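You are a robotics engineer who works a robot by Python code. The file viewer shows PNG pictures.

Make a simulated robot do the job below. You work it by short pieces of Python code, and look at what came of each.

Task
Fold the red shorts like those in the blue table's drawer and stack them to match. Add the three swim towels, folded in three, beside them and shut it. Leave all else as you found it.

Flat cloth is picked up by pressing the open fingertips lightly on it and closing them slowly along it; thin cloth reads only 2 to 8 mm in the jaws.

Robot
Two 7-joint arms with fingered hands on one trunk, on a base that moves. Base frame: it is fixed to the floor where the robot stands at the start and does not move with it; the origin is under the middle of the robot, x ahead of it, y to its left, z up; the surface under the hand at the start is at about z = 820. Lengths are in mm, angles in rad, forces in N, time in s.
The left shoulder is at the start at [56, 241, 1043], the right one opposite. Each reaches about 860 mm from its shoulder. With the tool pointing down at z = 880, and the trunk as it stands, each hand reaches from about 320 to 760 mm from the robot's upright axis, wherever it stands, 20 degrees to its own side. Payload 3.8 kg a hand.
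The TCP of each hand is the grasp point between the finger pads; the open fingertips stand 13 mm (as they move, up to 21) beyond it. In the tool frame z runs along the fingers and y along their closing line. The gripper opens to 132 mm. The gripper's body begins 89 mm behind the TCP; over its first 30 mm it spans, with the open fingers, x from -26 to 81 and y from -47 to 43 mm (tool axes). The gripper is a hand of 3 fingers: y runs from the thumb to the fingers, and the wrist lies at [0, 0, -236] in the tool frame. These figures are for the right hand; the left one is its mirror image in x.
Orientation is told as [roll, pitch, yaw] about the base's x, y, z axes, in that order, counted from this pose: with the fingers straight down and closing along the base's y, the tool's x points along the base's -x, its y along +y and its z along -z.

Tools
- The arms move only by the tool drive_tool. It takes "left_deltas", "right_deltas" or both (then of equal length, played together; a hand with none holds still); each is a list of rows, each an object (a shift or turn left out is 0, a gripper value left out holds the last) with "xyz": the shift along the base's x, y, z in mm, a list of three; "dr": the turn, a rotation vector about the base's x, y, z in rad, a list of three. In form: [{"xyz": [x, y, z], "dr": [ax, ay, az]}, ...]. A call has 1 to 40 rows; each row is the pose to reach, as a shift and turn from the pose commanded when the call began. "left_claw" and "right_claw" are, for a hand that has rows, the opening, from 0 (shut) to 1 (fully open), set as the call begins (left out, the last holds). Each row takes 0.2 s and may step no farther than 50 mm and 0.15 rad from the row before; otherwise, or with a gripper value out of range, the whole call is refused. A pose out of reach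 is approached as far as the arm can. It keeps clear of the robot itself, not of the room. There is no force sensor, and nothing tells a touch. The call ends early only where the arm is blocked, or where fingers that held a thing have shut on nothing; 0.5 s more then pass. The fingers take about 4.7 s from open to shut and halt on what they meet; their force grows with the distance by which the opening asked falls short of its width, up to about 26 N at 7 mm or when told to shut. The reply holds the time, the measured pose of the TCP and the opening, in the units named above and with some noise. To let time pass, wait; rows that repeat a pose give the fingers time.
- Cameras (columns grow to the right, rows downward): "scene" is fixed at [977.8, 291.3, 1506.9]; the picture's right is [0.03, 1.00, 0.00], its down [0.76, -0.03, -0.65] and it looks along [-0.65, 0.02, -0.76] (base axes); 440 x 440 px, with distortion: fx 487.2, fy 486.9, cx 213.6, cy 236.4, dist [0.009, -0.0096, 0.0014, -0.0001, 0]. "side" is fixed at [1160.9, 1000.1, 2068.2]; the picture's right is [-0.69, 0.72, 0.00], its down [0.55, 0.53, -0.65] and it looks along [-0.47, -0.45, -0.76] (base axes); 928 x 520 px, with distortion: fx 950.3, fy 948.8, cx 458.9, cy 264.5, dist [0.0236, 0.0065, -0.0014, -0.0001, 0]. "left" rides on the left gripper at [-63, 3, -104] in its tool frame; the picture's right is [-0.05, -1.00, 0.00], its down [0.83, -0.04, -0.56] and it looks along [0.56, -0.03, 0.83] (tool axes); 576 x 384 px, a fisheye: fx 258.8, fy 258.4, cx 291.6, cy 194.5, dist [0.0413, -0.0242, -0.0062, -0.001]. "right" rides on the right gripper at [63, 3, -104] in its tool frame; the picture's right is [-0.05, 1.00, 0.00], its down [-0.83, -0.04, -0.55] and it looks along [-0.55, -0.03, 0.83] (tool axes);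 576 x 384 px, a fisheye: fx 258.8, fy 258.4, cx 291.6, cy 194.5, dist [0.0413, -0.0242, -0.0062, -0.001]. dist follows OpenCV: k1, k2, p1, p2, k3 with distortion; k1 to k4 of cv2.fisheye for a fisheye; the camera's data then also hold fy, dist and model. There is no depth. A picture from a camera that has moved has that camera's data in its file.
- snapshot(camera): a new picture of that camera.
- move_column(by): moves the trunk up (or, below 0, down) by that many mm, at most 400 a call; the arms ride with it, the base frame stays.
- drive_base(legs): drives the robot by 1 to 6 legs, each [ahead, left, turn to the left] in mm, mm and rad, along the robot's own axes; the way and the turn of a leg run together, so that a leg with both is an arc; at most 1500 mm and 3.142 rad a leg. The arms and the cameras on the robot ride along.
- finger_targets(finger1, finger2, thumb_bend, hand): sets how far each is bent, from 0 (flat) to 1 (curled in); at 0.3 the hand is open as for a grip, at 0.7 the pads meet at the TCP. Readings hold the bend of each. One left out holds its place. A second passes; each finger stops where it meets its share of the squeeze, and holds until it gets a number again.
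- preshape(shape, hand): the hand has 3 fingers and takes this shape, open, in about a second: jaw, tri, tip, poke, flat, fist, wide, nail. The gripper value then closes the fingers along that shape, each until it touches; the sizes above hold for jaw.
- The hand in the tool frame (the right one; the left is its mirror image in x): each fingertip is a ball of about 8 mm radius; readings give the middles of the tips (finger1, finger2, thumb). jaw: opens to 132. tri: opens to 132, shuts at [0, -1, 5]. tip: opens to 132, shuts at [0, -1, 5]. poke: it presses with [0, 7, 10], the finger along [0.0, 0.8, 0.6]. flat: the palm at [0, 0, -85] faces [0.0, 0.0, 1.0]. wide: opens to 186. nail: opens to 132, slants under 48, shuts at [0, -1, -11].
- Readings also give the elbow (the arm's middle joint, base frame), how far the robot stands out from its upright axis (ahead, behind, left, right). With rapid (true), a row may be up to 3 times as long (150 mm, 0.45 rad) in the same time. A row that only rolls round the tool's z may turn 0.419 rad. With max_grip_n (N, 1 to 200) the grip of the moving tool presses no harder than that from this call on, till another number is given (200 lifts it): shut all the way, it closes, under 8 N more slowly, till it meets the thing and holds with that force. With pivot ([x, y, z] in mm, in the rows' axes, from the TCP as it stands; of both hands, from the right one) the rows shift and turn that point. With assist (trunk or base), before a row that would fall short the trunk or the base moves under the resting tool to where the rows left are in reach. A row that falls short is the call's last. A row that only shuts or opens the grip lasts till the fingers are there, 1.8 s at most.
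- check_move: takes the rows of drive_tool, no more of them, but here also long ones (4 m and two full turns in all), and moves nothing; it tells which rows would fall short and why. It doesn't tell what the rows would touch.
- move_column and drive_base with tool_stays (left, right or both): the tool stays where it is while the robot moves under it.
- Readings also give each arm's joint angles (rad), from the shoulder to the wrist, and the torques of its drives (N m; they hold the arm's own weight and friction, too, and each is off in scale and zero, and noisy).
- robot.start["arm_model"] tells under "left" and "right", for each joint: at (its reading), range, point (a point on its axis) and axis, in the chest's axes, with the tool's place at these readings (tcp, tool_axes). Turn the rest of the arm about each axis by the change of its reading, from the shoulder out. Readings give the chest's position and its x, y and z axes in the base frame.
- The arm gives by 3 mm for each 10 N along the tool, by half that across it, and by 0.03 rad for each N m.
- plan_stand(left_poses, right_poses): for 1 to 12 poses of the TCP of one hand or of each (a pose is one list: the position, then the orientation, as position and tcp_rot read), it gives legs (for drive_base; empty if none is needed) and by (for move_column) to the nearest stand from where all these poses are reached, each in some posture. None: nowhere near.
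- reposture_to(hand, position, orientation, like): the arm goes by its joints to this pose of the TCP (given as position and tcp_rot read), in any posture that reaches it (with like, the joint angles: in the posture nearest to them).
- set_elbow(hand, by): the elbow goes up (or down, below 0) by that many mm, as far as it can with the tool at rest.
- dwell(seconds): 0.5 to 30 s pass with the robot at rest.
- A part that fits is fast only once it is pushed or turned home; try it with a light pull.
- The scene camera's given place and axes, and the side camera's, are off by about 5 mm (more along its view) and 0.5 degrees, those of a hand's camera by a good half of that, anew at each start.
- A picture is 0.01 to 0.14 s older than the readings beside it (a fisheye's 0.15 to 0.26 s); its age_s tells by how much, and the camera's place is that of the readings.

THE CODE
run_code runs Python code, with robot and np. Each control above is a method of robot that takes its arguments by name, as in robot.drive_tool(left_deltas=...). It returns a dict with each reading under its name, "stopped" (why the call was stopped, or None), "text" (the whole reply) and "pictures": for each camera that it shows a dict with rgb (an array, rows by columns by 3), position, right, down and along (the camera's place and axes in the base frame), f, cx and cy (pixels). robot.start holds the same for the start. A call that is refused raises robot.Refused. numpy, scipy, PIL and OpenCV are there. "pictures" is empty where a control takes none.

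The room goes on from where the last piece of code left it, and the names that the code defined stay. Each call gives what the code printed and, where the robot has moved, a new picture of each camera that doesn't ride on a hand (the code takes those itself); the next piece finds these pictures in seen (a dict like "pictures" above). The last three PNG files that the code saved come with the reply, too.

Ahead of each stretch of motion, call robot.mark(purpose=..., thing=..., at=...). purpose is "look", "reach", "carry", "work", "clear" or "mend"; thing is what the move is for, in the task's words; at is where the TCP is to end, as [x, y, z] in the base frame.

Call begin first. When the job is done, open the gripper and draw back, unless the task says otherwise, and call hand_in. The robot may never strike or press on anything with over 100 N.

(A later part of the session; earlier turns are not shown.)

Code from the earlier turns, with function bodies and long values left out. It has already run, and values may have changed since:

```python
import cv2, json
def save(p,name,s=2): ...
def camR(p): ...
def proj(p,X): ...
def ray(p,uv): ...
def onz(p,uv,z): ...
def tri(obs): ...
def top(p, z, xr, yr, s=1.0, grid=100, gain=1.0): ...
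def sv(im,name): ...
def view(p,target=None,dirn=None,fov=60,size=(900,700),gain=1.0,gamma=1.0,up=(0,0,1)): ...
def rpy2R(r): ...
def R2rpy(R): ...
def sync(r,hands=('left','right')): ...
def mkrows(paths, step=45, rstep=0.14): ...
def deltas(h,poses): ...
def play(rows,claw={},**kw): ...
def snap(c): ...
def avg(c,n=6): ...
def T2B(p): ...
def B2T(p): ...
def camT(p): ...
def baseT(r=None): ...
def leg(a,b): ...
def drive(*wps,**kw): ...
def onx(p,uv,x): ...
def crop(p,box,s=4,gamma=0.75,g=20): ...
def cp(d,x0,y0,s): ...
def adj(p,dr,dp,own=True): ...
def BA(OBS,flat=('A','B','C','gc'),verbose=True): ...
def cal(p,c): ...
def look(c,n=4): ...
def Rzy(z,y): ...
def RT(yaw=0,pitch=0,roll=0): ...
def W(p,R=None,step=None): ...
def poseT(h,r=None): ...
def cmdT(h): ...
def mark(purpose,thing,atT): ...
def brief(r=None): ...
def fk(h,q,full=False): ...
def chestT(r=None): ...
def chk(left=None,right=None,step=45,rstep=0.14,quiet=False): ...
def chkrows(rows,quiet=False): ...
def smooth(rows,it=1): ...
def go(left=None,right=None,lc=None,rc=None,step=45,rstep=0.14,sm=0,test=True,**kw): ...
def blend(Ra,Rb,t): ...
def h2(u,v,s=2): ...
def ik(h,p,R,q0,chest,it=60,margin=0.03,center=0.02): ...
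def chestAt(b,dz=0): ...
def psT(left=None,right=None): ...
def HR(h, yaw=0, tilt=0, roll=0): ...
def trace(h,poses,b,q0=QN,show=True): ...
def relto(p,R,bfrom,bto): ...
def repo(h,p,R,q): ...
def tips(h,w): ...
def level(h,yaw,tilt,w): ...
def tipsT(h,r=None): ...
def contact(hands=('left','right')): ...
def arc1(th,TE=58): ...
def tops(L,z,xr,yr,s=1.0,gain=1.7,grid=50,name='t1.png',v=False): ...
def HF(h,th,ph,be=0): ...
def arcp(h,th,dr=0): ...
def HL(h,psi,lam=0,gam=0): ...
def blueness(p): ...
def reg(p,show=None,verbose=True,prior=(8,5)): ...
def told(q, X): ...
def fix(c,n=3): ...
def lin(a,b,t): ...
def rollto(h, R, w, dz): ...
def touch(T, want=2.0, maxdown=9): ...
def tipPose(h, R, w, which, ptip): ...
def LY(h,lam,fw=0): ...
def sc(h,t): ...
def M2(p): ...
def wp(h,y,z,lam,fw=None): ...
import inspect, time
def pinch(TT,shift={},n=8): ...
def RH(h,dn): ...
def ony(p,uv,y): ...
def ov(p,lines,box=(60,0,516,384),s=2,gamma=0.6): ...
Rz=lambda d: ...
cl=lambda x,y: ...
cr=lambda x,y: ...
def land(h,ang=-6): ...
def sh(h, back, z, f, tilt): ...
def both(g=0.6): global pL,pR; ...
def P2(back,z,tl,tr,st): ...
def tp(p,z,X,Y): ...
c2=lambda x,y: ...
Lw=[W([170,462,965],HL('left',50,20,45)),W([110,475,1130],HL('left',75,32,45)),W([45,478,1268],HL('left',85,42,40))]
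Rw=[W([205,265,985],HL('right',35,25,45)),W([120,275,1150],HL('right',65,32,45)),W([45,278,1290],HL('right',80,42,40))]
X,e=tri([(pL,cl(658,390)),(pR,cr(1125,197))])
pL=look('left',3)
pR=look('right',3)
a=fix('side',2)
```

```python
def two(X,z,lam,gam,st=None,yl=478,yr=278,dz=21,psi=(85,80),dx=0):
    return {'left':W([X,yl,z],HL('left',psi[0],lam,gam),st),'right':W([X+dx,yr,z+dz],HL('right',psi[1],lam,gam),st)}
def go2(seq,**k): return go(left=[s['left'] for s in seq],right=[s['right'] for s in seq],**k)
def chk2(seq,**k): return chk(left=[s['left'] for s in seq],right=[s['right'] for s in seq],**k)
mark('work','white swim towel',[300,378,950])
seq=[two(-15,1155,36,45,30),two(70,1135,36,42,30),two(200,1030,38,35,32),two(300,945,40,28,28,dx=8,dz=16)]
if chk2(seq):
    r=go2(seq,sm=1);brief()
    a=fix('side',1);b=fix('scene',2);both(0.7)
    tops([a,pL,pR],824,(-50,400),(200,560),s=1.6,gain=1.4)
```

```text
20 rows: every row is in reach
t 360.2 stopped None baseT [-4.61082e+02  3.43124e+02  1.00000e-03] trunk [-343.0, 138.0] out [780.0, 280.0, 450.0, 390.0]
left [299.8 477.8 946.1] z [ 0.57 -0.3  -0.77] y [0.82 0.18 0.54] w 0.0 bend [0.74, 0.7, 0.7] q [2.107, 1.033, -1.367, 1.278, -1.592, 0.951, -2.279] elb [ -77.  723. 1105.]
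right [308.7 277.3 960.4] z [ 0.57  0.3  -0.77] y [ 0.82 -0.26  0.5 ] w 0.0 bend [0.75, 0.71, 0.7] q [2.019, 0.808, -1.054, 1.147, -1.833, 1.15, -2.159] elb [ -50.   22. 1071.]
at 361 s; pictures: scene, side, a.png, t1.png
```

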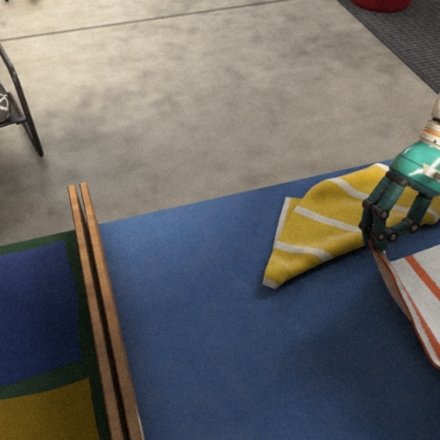

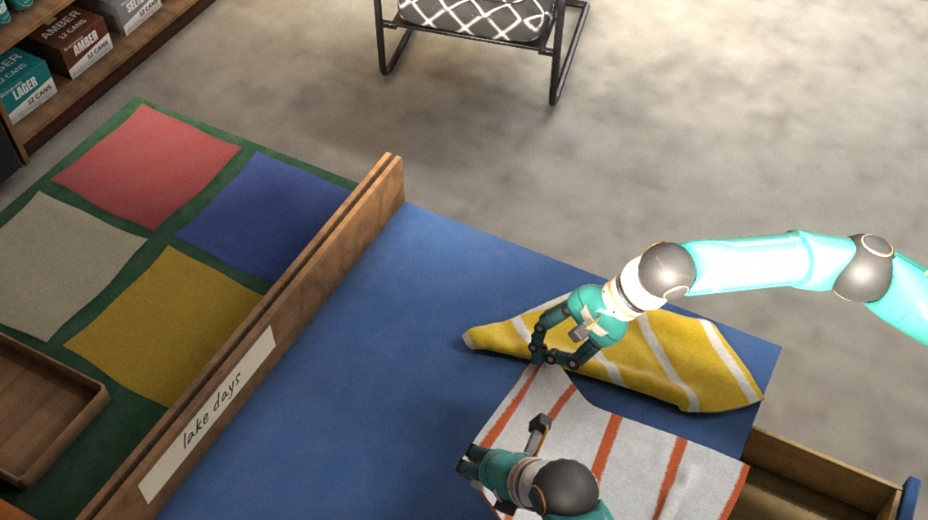

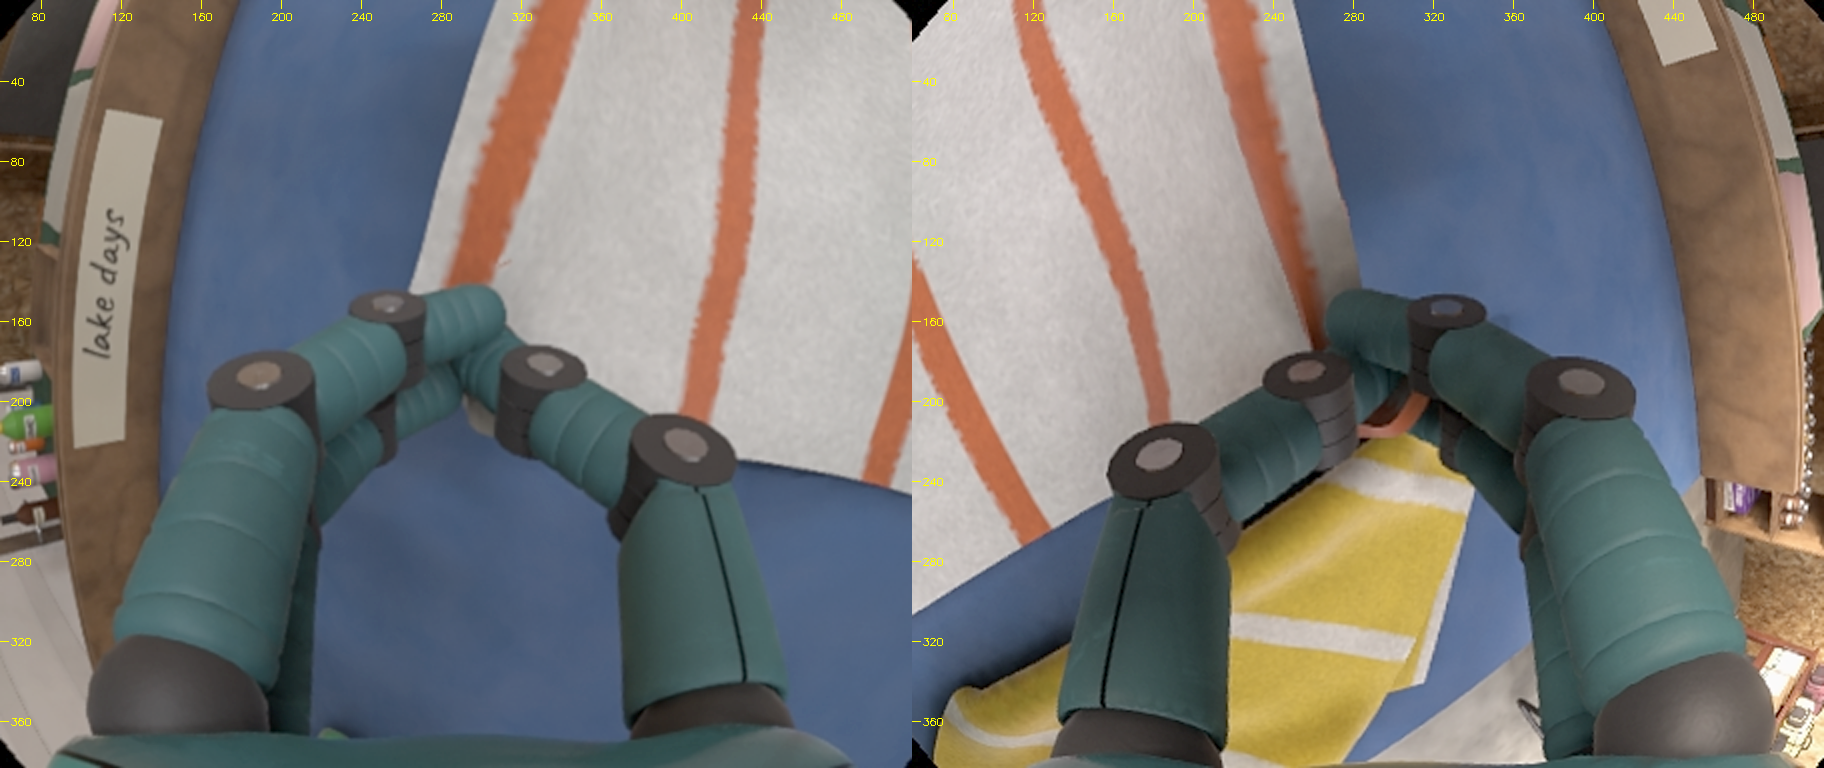

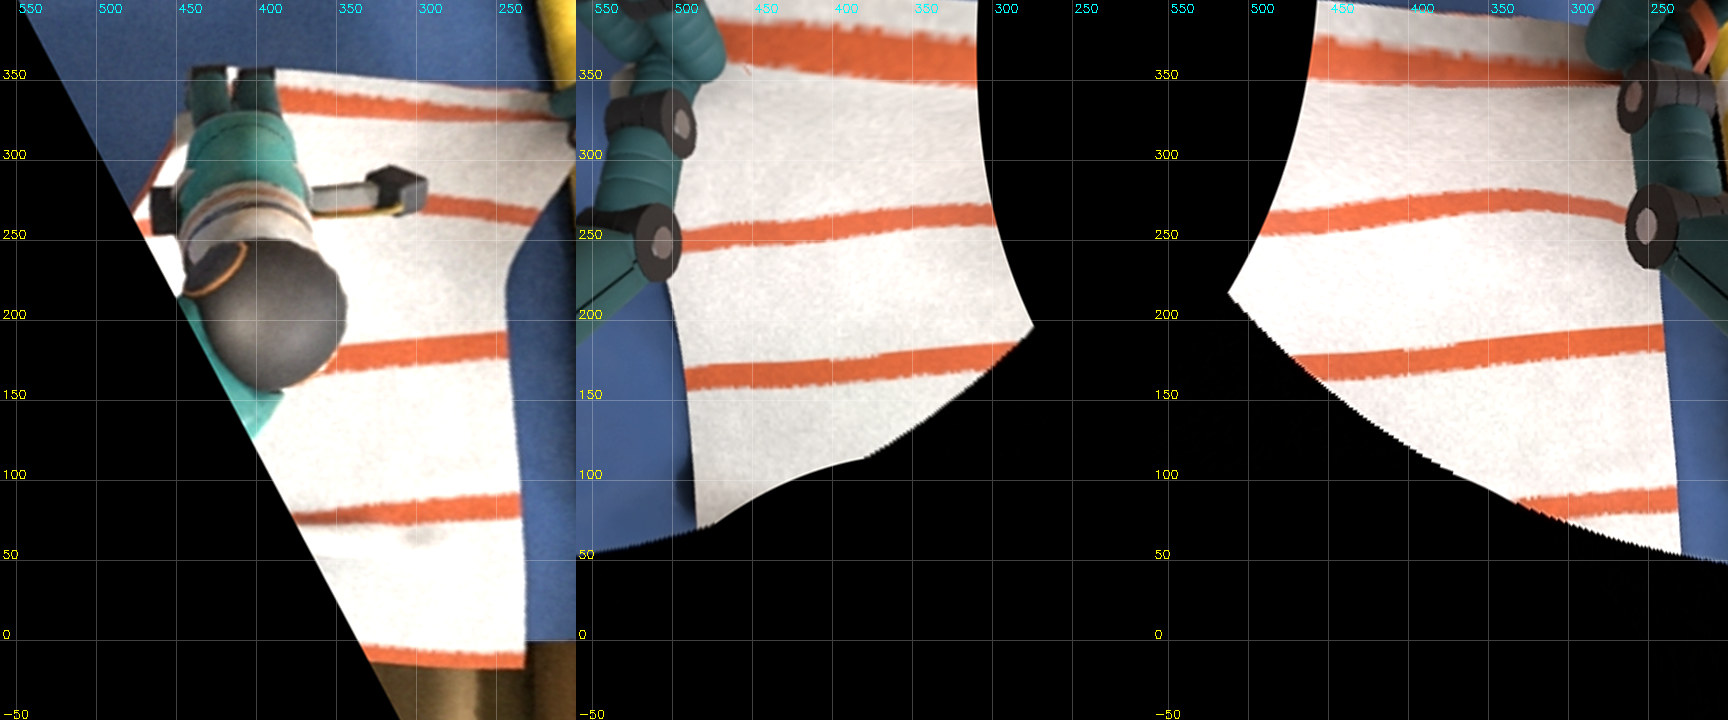

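```python
seq=[two(332,985,42,26,12,dx=4,dz=14,yl=480,yr=280)]
if chk2(seq):
    r=go2(seq);brief()
    a=fix('side',2);both(0.7)
    tops([a,pL,pR],824,(-50,400),(200,560),s=1.6,gain=1.4)
```

```text
5 rows: every row is in reach
t 362.4 stopped None baseT [-4.61082e+02  3.43124e+02  1.00000e-03] trunk [-343.0, 138.0] out [810.0, 280.0, 420.0, 360.0]
left [332.7 479.7 986. ] z [ 0.6  -0.3  -0.75] y [0.8  0.18 0.57] w 0.0 bend [0.74, 0.7, 0.7] q [2.157, 0.948, -1.33, 1.065, -1.546, 0.995, -2.423] elb [ -66.  695. 1114.]
right [337.  280.1 997.8] z [ 0.6   0.3  -0.74] y [ 0.8  -0.27  0.54] w 0.0 bend [0.75, 0.71, 0.7] q [2.103, 0.731, -1.047, 0.949, -1.82, 1.147, -2.271] elb [ -45.   53. 1091.]
at 363 s; pictures: scene, side, a.png, t1.png
```

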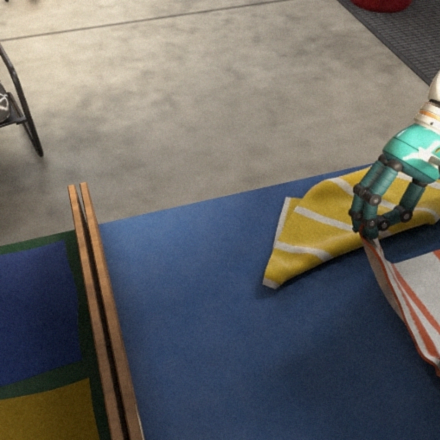

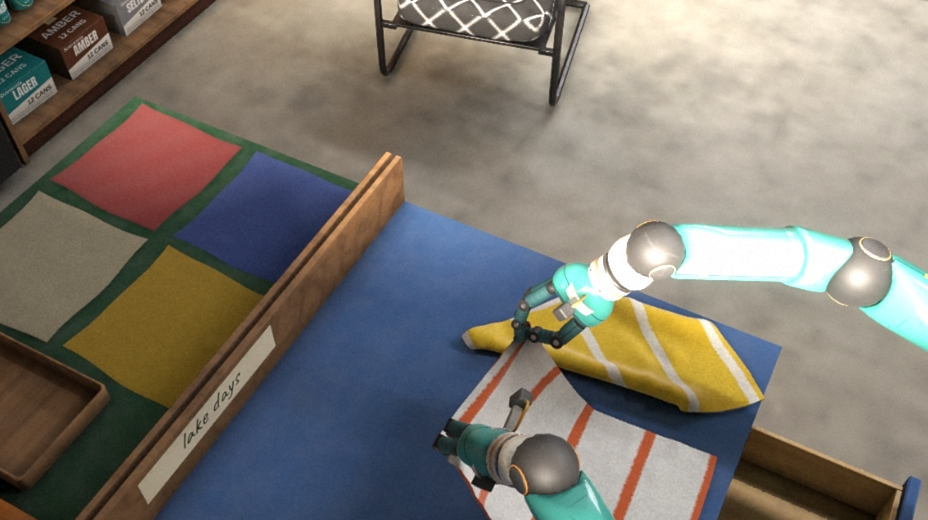

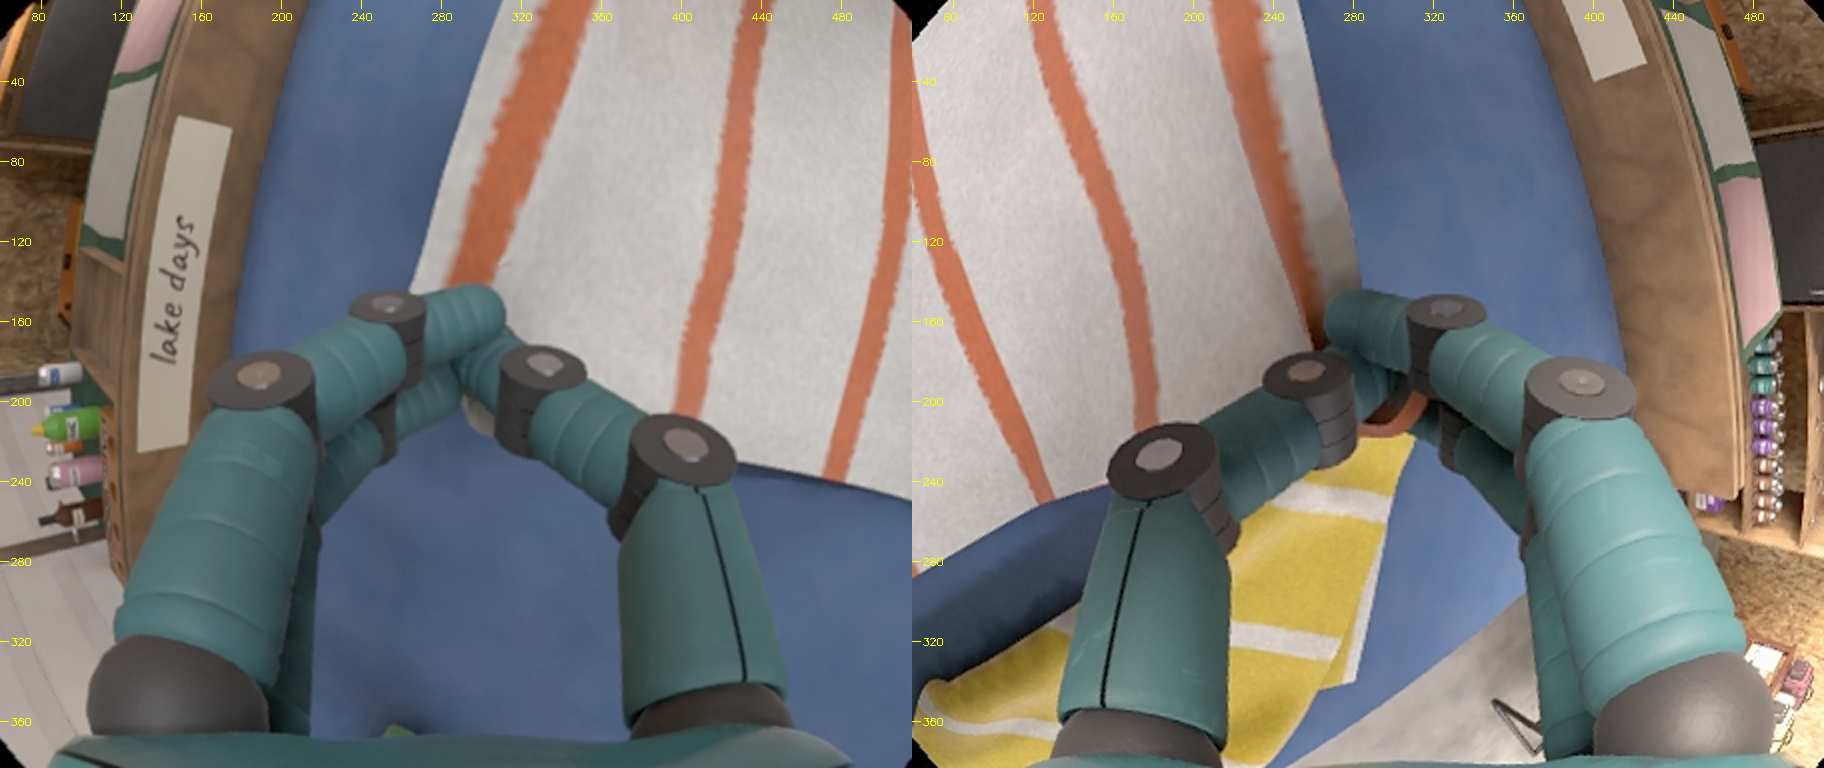

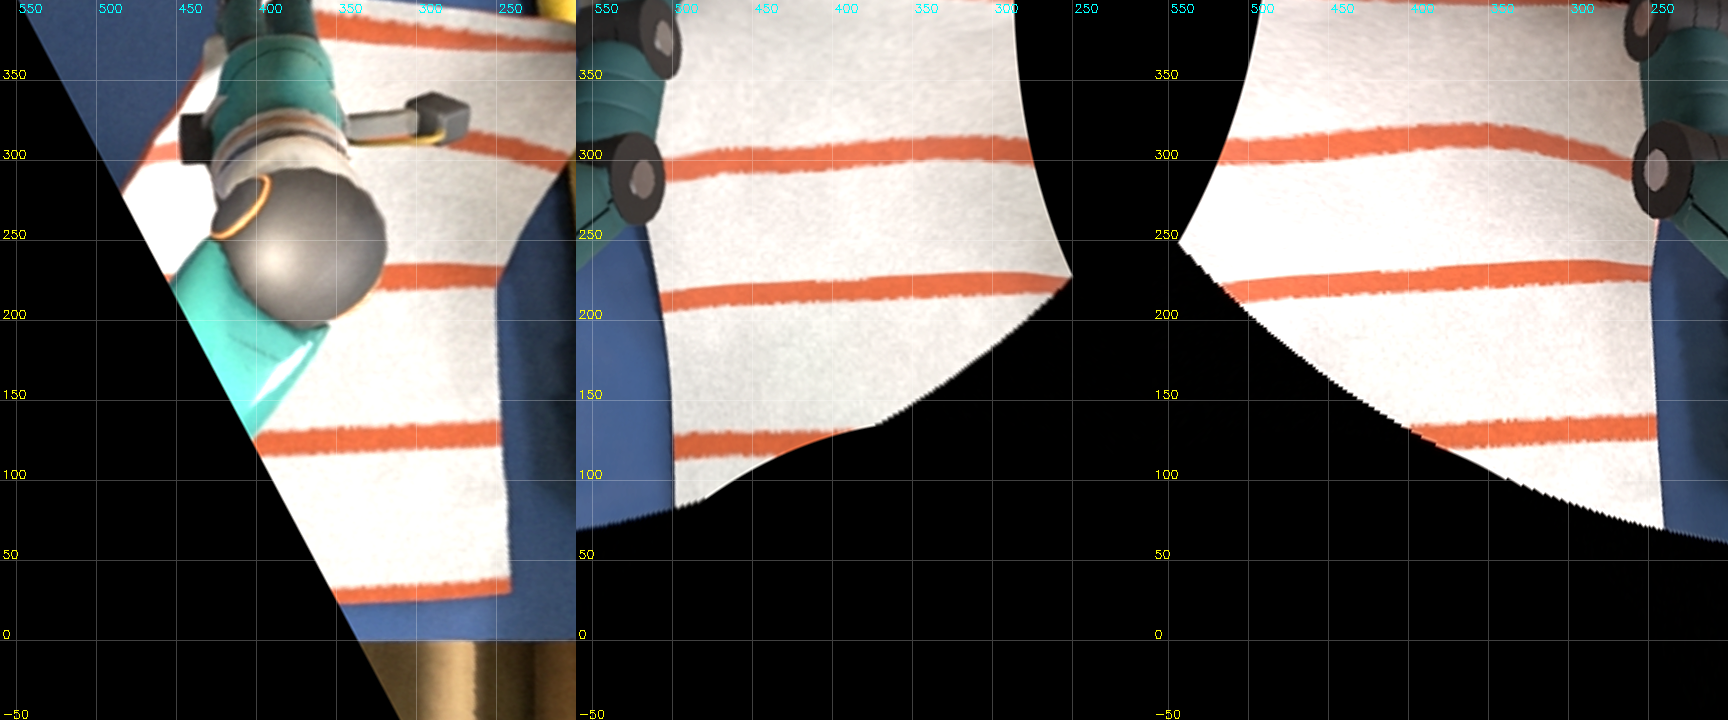

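```python
mark('work','white swim towel',[195,372,842])
seq=[two(300,932,42,26,22,dx=2,dz=16,yl=480,yr=272),two(235,868,44,24,22,dx=0,dz=12,yl=479,yr=266),two(199,838,45,22,14,dx=-2,dz=9,yl=478,yr=263)]
if chk2(seq):
    r=go2(seq);brief();contact()
    a=fix('side',2);b=fix('scene',2);both(0.7)
    tops([a,b],830,(-50,400),(200,560),s=2,gain=1.4)
```

```text
12 rows: every row is in reach
t 366.1 stopped None baseT [-4.61082e+02  3.43124e+02  1.00000e-03] trunk [-343.0, 138.0] out [680.0, 280.0, 520.0, 470.0]
left [198.5 475.7 839.3] z [ 0.66 -0.28 -0.7 ] y [0.75 0.18 0.63] w 0.0 bend [0.75, 0.7, 0.7] q [1.908, 1.23, -1.452, 1.904, -2.227, 0.824, -1.621] elb [-114.  786. 1068.]
right [197.6 265.  847.8] z [ 0.66  0.27 -0.7 ] y [ 0.75 -0.27  0.6 ] w 0.0 bend [0.75, 0.71, 0.7] q [1.738, 1.049, -1.15, 1.871, -2.285, 1.065, -1.595] elb [ -91.  -67. 1015.]
left err [-0.5 -2.3  1.3] rot [-0.008 -0.003 -0.008] tipz [831.5 827.8 826.9] tips [[-12.3, -3.5, 2.3], [12.0, 7.0, 5.7], [0.4, -3.5, 3.0]] w 0.0 tau [12.32, 7.17, 6.13, -1.55, -0.6, 0.92, 0.08]
right err [0.6 2.  0.8] rot [ 0.007 -0.002  0.004] tipz [840.  833.8 836.4] tips [[12.3, -3.5, 3.4], [-11.8, 5.2, 6.5], [0.2, -3.0, 2.4]] w 0.0 tau [10.11, 6.35, 7.11, -0.69, -0.45, 0.98, -0.14]
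at 366 s; pictures: scene, side, a.png, t1.png
```

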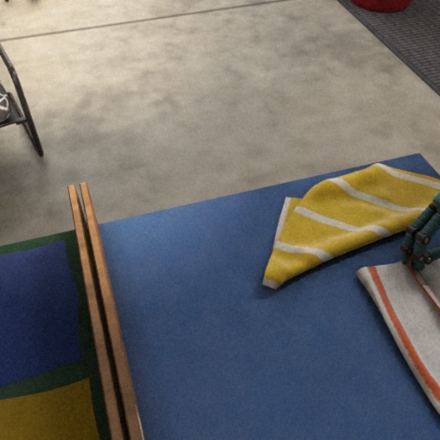

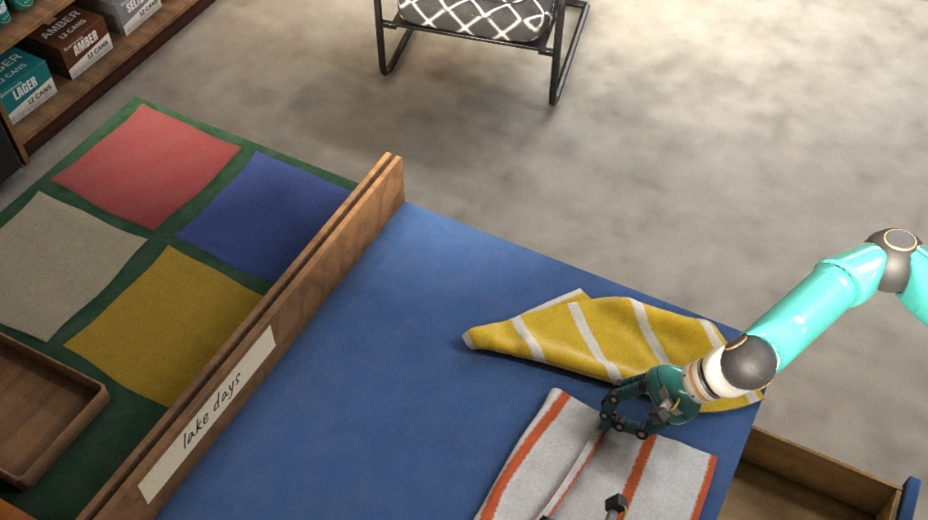

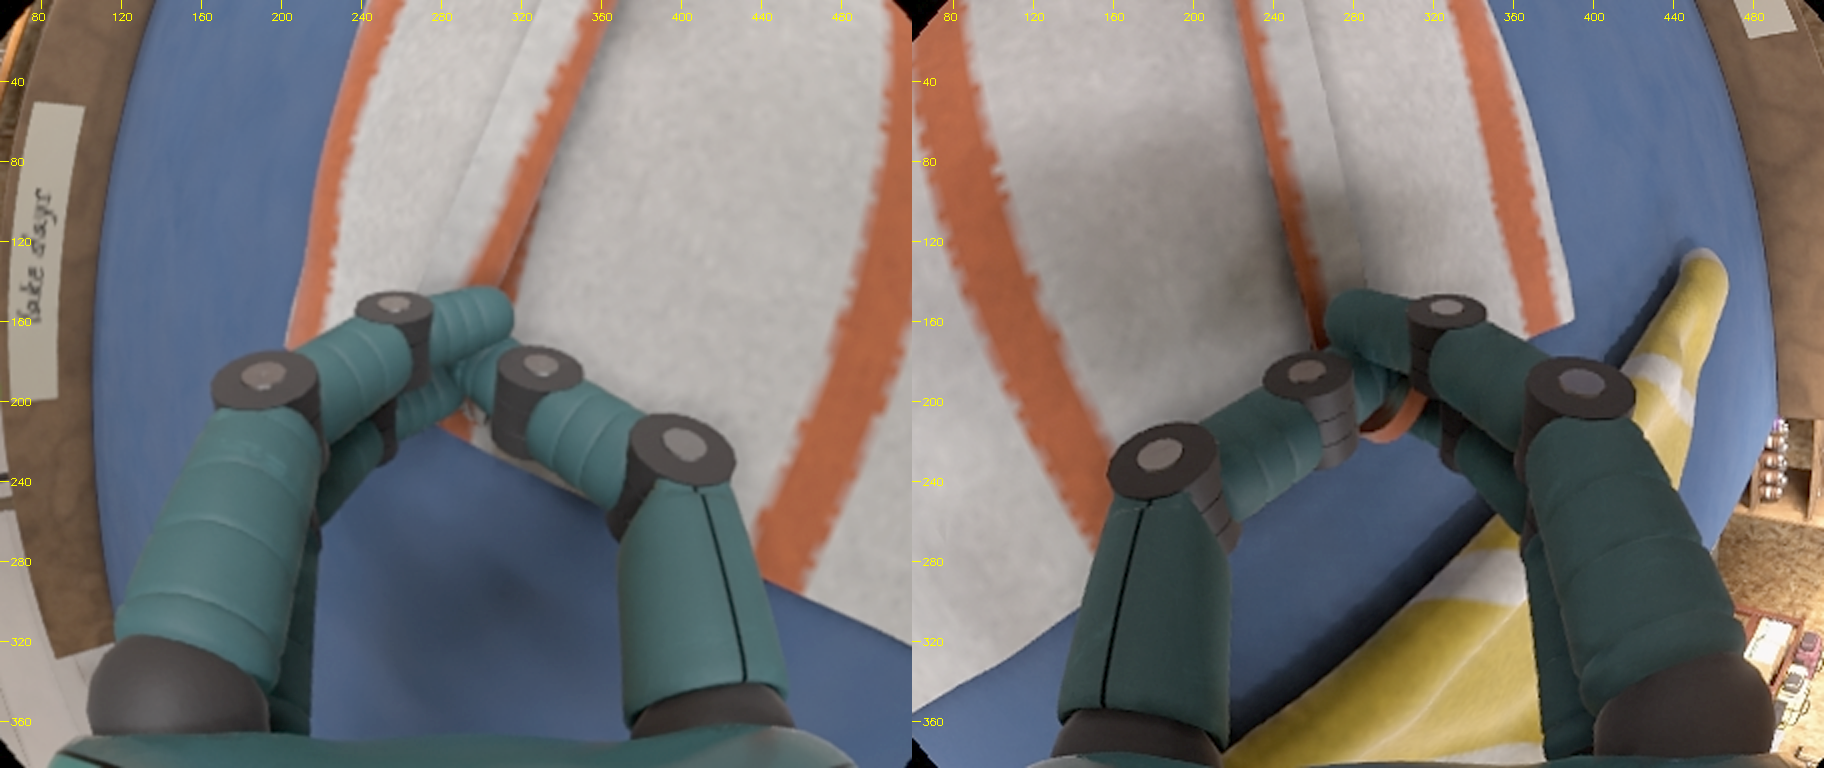

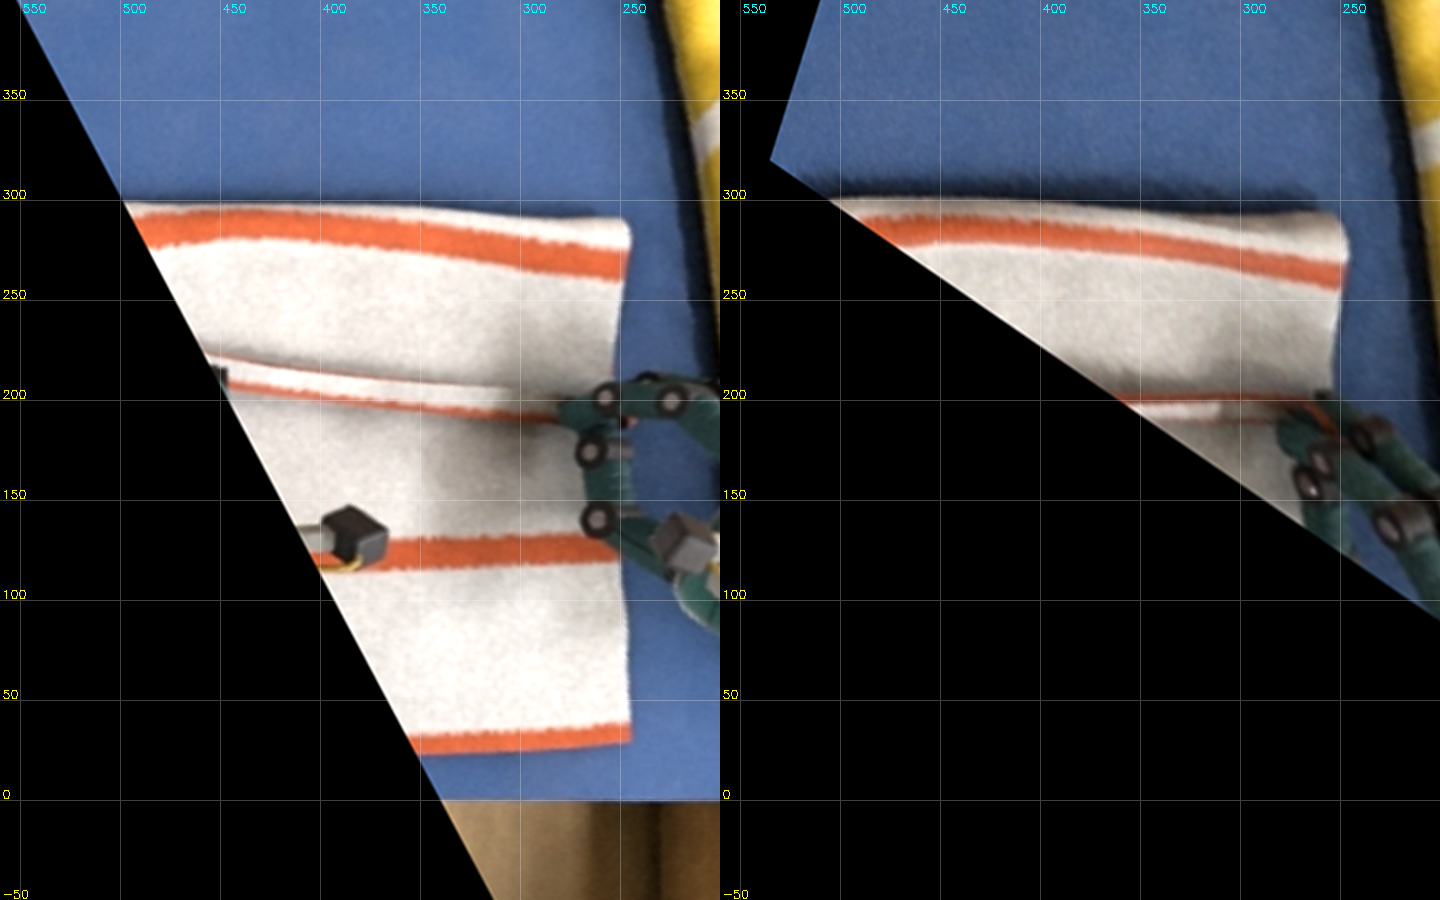

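```python
def release(back=40,claw=0.2,n=4,st=14,up=0):
    H={h:cmdT(h) for h in ('left','right')}
    play({h:[W(H[h][0]+[0,0,1.0*(i+1)],H[h][1]) for i in range(n)] for h in H},{h:claw for h in H})
    return {h:W(H[h][0]-H[h][1][:,2]*back+[0,0,up],H[h][1],st) for h in H}
mark('reach','white swim towel',[45,370,840])
w1=release(40)
RL,zl=rollto('left',HL('left',88,0,0),44,2.5);RR,zr=rollto('right',HL('right',92,0,0),44,2.5)
r=go(left=[w1['left'],W([40,472,895],RL)],right=[w1['right'],W([50,268,903],RR)],lc=44/132,rc=44/132,sm=1);brief()
a=fix('side',2);b=fix('scene',2);both(0.7)
tops([a,pL,pR],824,(-50,330),(200,560),s=1.7,gain=1.4)
```

```text
t 369.7 stopped None baseT [-4.61082e+02  3.43124e+02  1.00000e-03] trunk [-343.0, 138.0] out [570.0, 280.0, 470.0, 420.0]
left [ 40.7 472.3 895.7] z [ 0.06  0.   -1.  ] y [1.   0.04 0.06] w 44.2 bend [0.57, 0.57, 0.57] q [2.236, 1.141, -1.449, 1.899, -1.353, 1.499, -1.866] elb [ -98.  744. 1139.]
right [ 50.6 267.4 902.6] z [ 0.06  0.   -1.  ] y [1.   0.03 0.06] w 44.2 bend [0.57, 0.57, 0.57] q [2.061, 0.935, -1.152, 1.78, -1.478, 1.705, -1.859] elb [ -63.  -11. 1089.]
at 370 s; pictures: scene, side, a.png, t1.png
```

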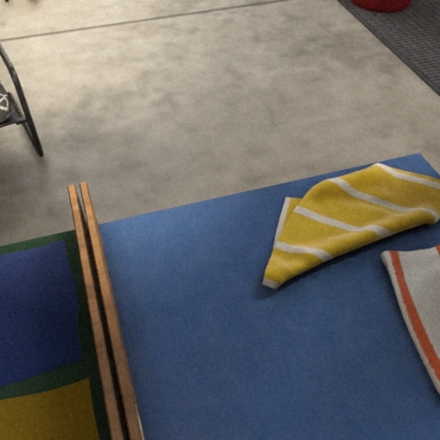

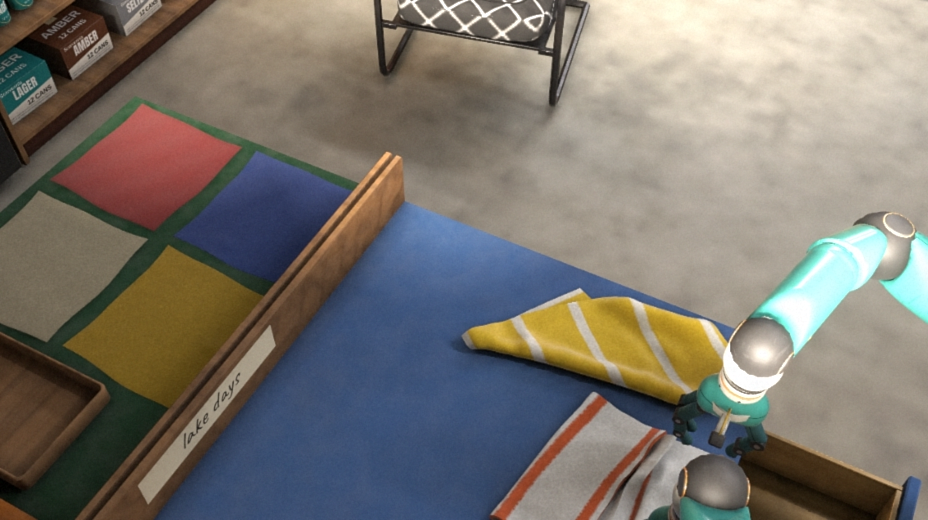

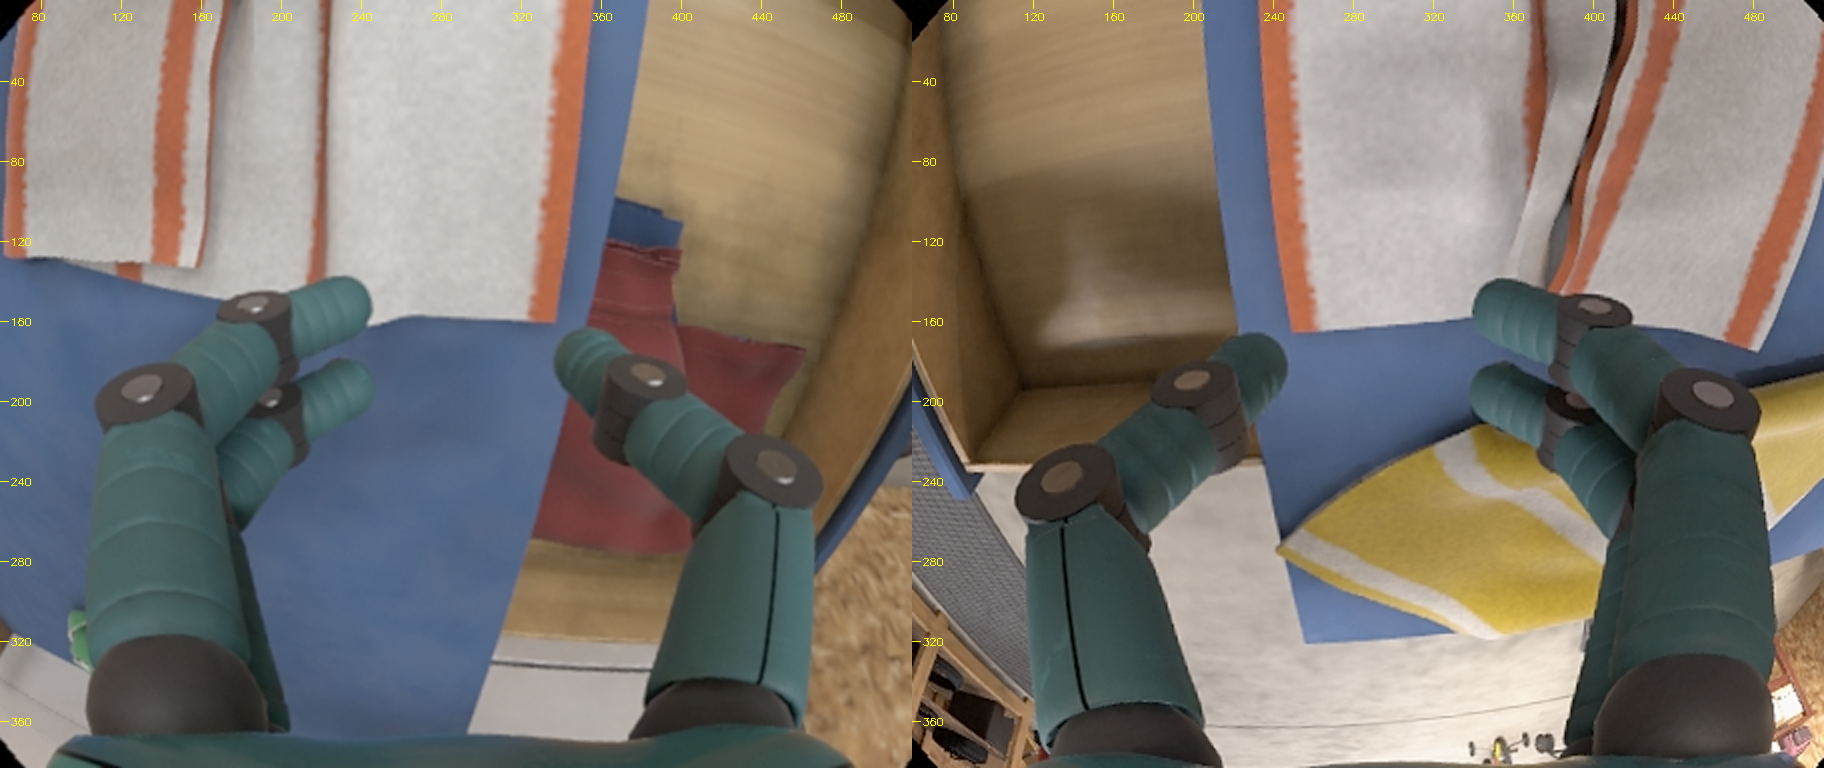

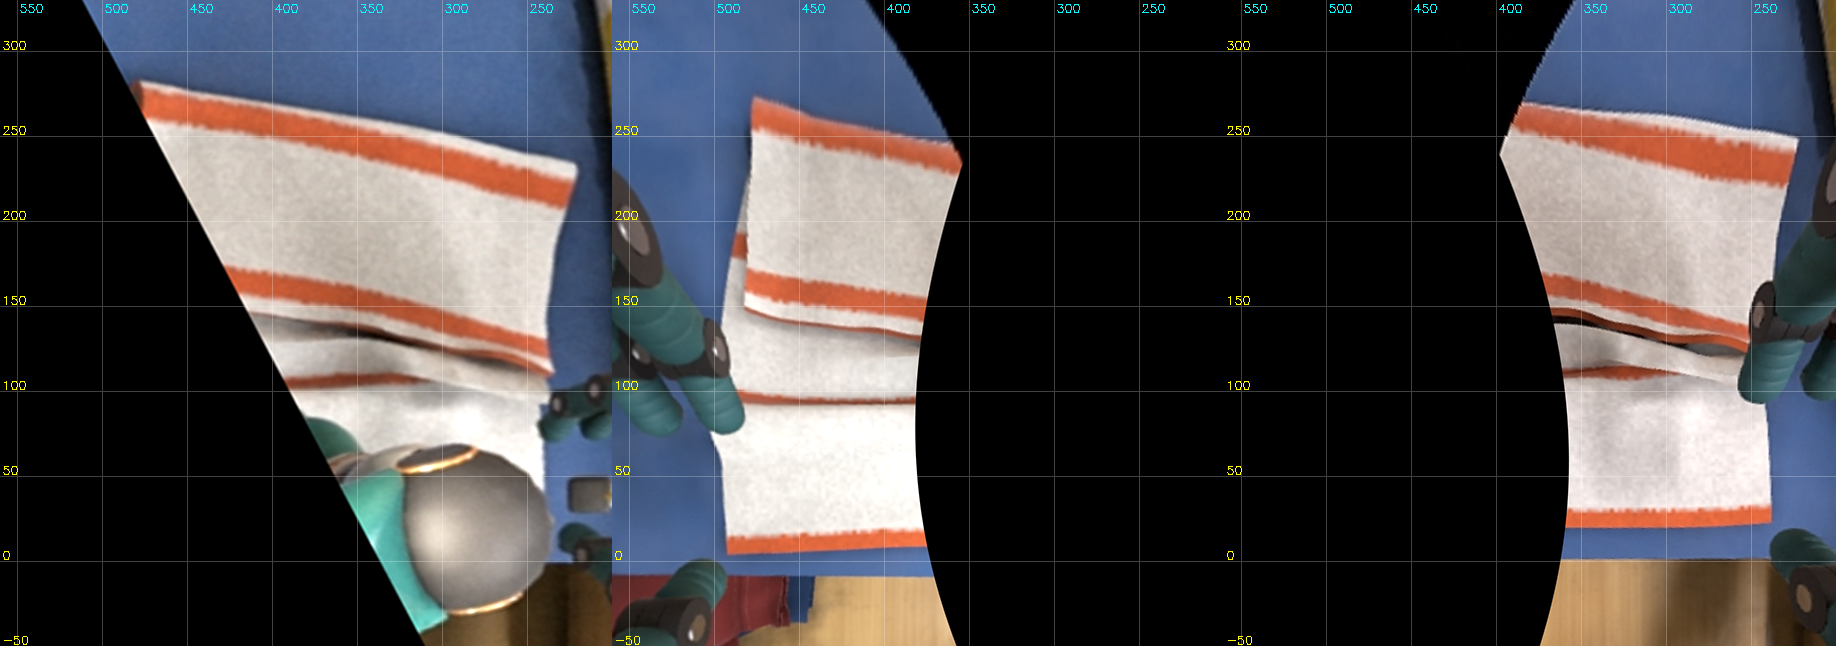

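```python
RL,zl=rollto('left',HL('left',88,0,0),42,3);RR,zr=rollto('right',HL('right',91,0,0),42,3)
TT={'left':[np.array([26,469,814-zl.min()]),RL],'right':[np.array([43,261,823.5-zr.min()]),RR]}
mark('reach','white swim towel',TT['right'][0])
r=go(left=[W(TT['left'][0]+[0,0,22],RL),W(TT['left'][0],RL,11)],right=[W(TT['right'][0]+[0,0,22],RR),W(TT['right'][0],RR,11)],lc=42/132,rc=42/132);contact()
def close2(s=4):
    global pL,pR
    pL=look('left');pR=look('right');return np.hstack([crop(pL,(180,80,400,280),s,0.6,20),crop(pR,(180,80,400,280),s,0.6,20)])
sv(close2(),'a.png')
```

```text
left err [ 0.5 -0.   1.6] rot [ 0.002 -0.001  0.002] tipz [818.9 819.  814.6] tips [[-12.8, 29.2, 4.8], [13.2, 28.9, 4.8], [-0.1, -29.2, 5.1]] w 42.4 tau [11.9, 2.9, 5.76, 0.01, 0.01, -0.28, 0.02]
right err [ 1.2 -0.7  1.3] rot [-0.005 -0.002  0.002] tipz [828.2 827.6 824.9] tips [[11.5, 28.8, 4.7], [-11.6, 28.8, 5.4], [0.4, -30.1, 3.9]] w 42.8 tau [9.4, 3.32, 6.63, -0.2, -0.29, -0.45, -0.08]
at 371 s; pictures: scene, side, a.png
```

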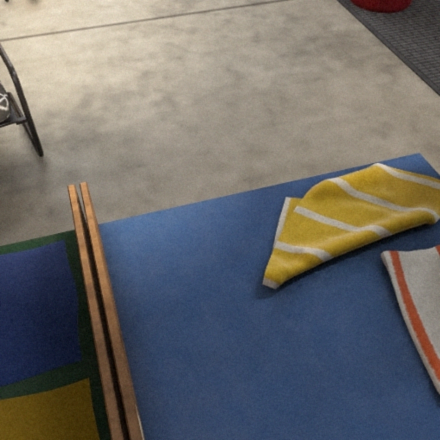

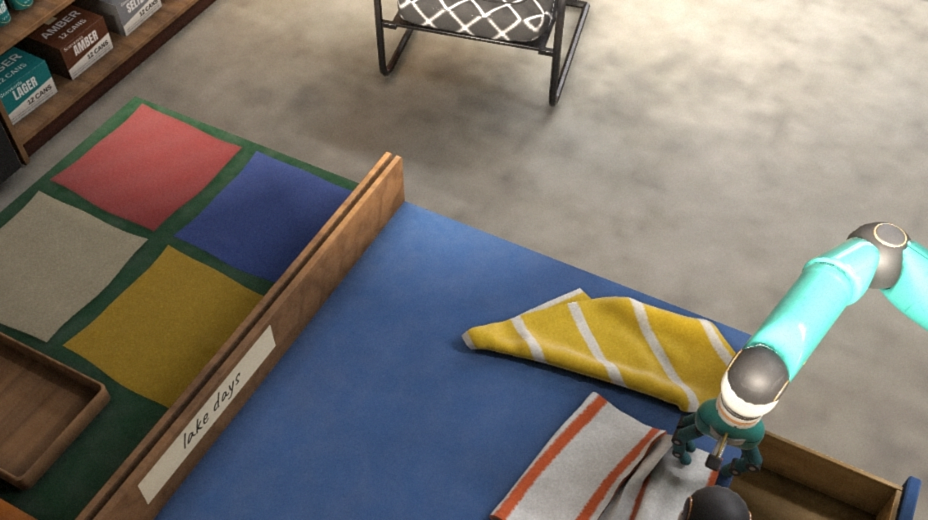

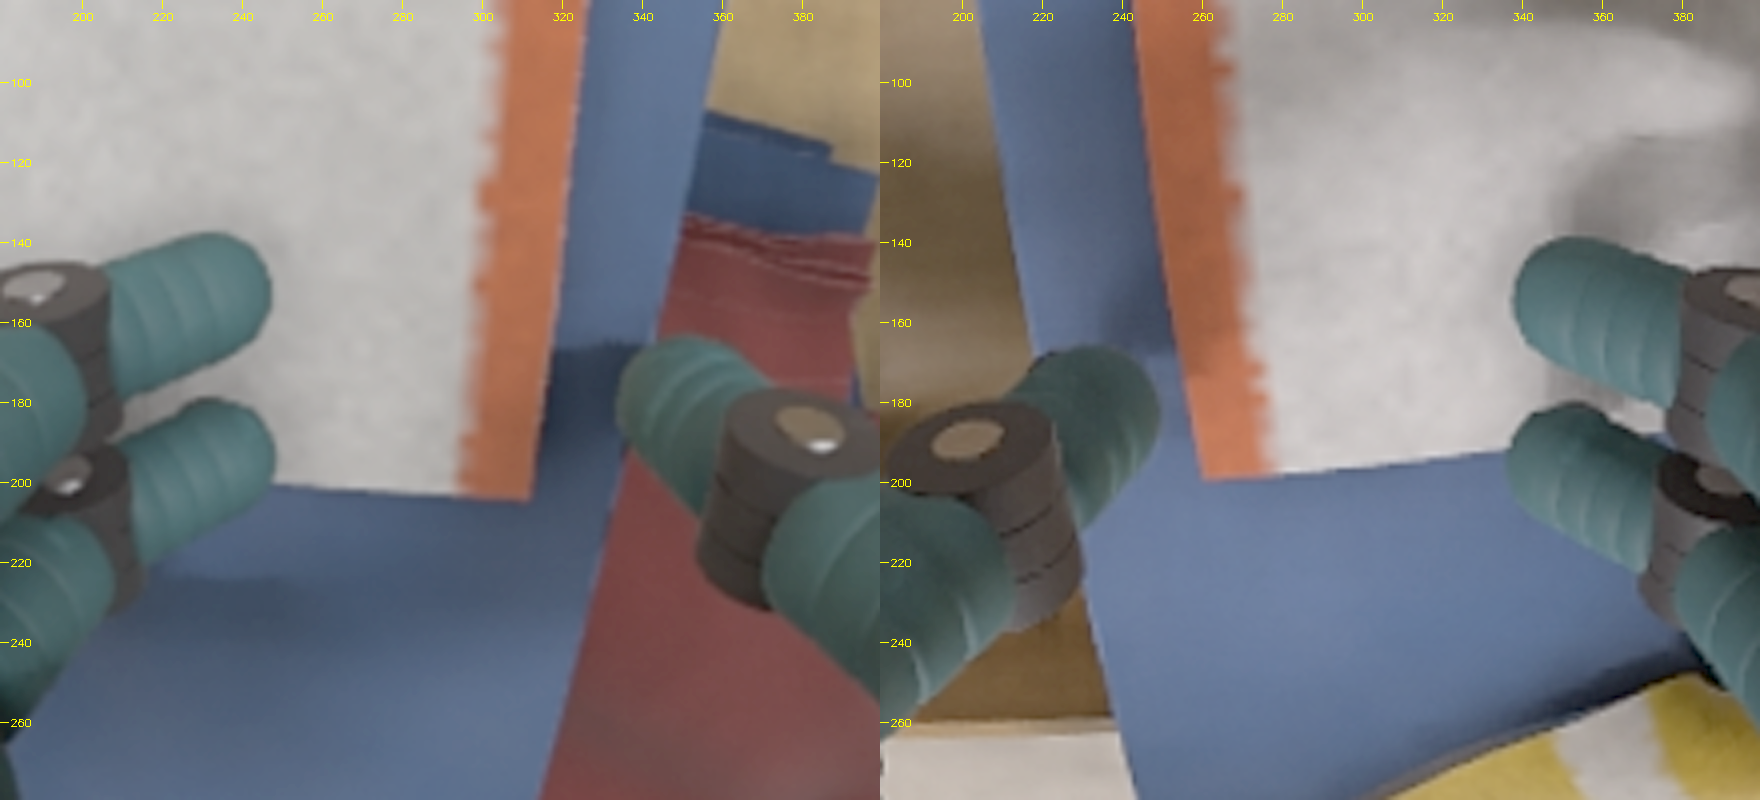

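```python
brief()
print(baseT())
for h in ('left','right'):
    print(h, poseT(h), cmdT(h)[0], TT[h][0])
    print(tipsT(h))
import inspect
both(1.0)
```

```text
t 370.8 stopped None baseT [-4.61082e+02  3.43124e+02  1.00000e-03] trunk [-343.0, 138.0] out [560.0, 280.0, 470.0, 420.0]
left [ 26.5 469.  829.7] z [ 0.07  0.   -1.  ] y [1.   0.04 0.07] w 42.4 bend [0.57, 0.57, 0.57] q [2.133, 1.122, -1.515, 1.993, -1.492, 1.379, -1.773] elb [ -91.  746. 1114.]
right [ 44.2 260.3 838.9] z [ 0.07 -0.   -1.  ] y [1.   0.02 0.07] w 42.8 bend [0.57, 0.57, 0.57] q [1.944, 0.944, -1.206, 1.861, -1.595, 1.609, -1.812] elb [ -66.  -22. 1058.]
[-4.61082298e+02  3.43123671e+02  7.96326795e-04]
left (array([ 26.46429069, 468.99671648, 829.7       ]), array([[-0.03658441,  0.99688832,  0.06982304],
       [ 0.99932856,  0.0363551 ,  0.00455259],
       [ 0.002     ,  0.06994271, -0.99754901]])) [ 26.         469.         828.05822297] [ 26.         469.         828.05822297]
[[ 56.37686074 457.28873221 826.92849185]
 [ 55.12659947 483.26036836 826.959509  ]
 [ -2.28509235 467.8584329  822.56997302]]
right (array([ 44.16086989, 260.3240276 , 838.9       ]), array([[-0.01959116,  0.99728216,  0.07102446],
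       [ 0.99979557,  0.01989667, -0.0035966 ],
       [-0.00499998,  0.07093948, -0.99746809]])) [ 43.         261.         837.55822297] [ 43.         261.         837.55822297]
[[ 72.99111285 272.37779683 836.19745714]
 [ 73.49338566 249.28000148 835.61472899]
 [ 14.41183569 260.11102922 832.87259622]]
at 371 s; pictures: a.png
```

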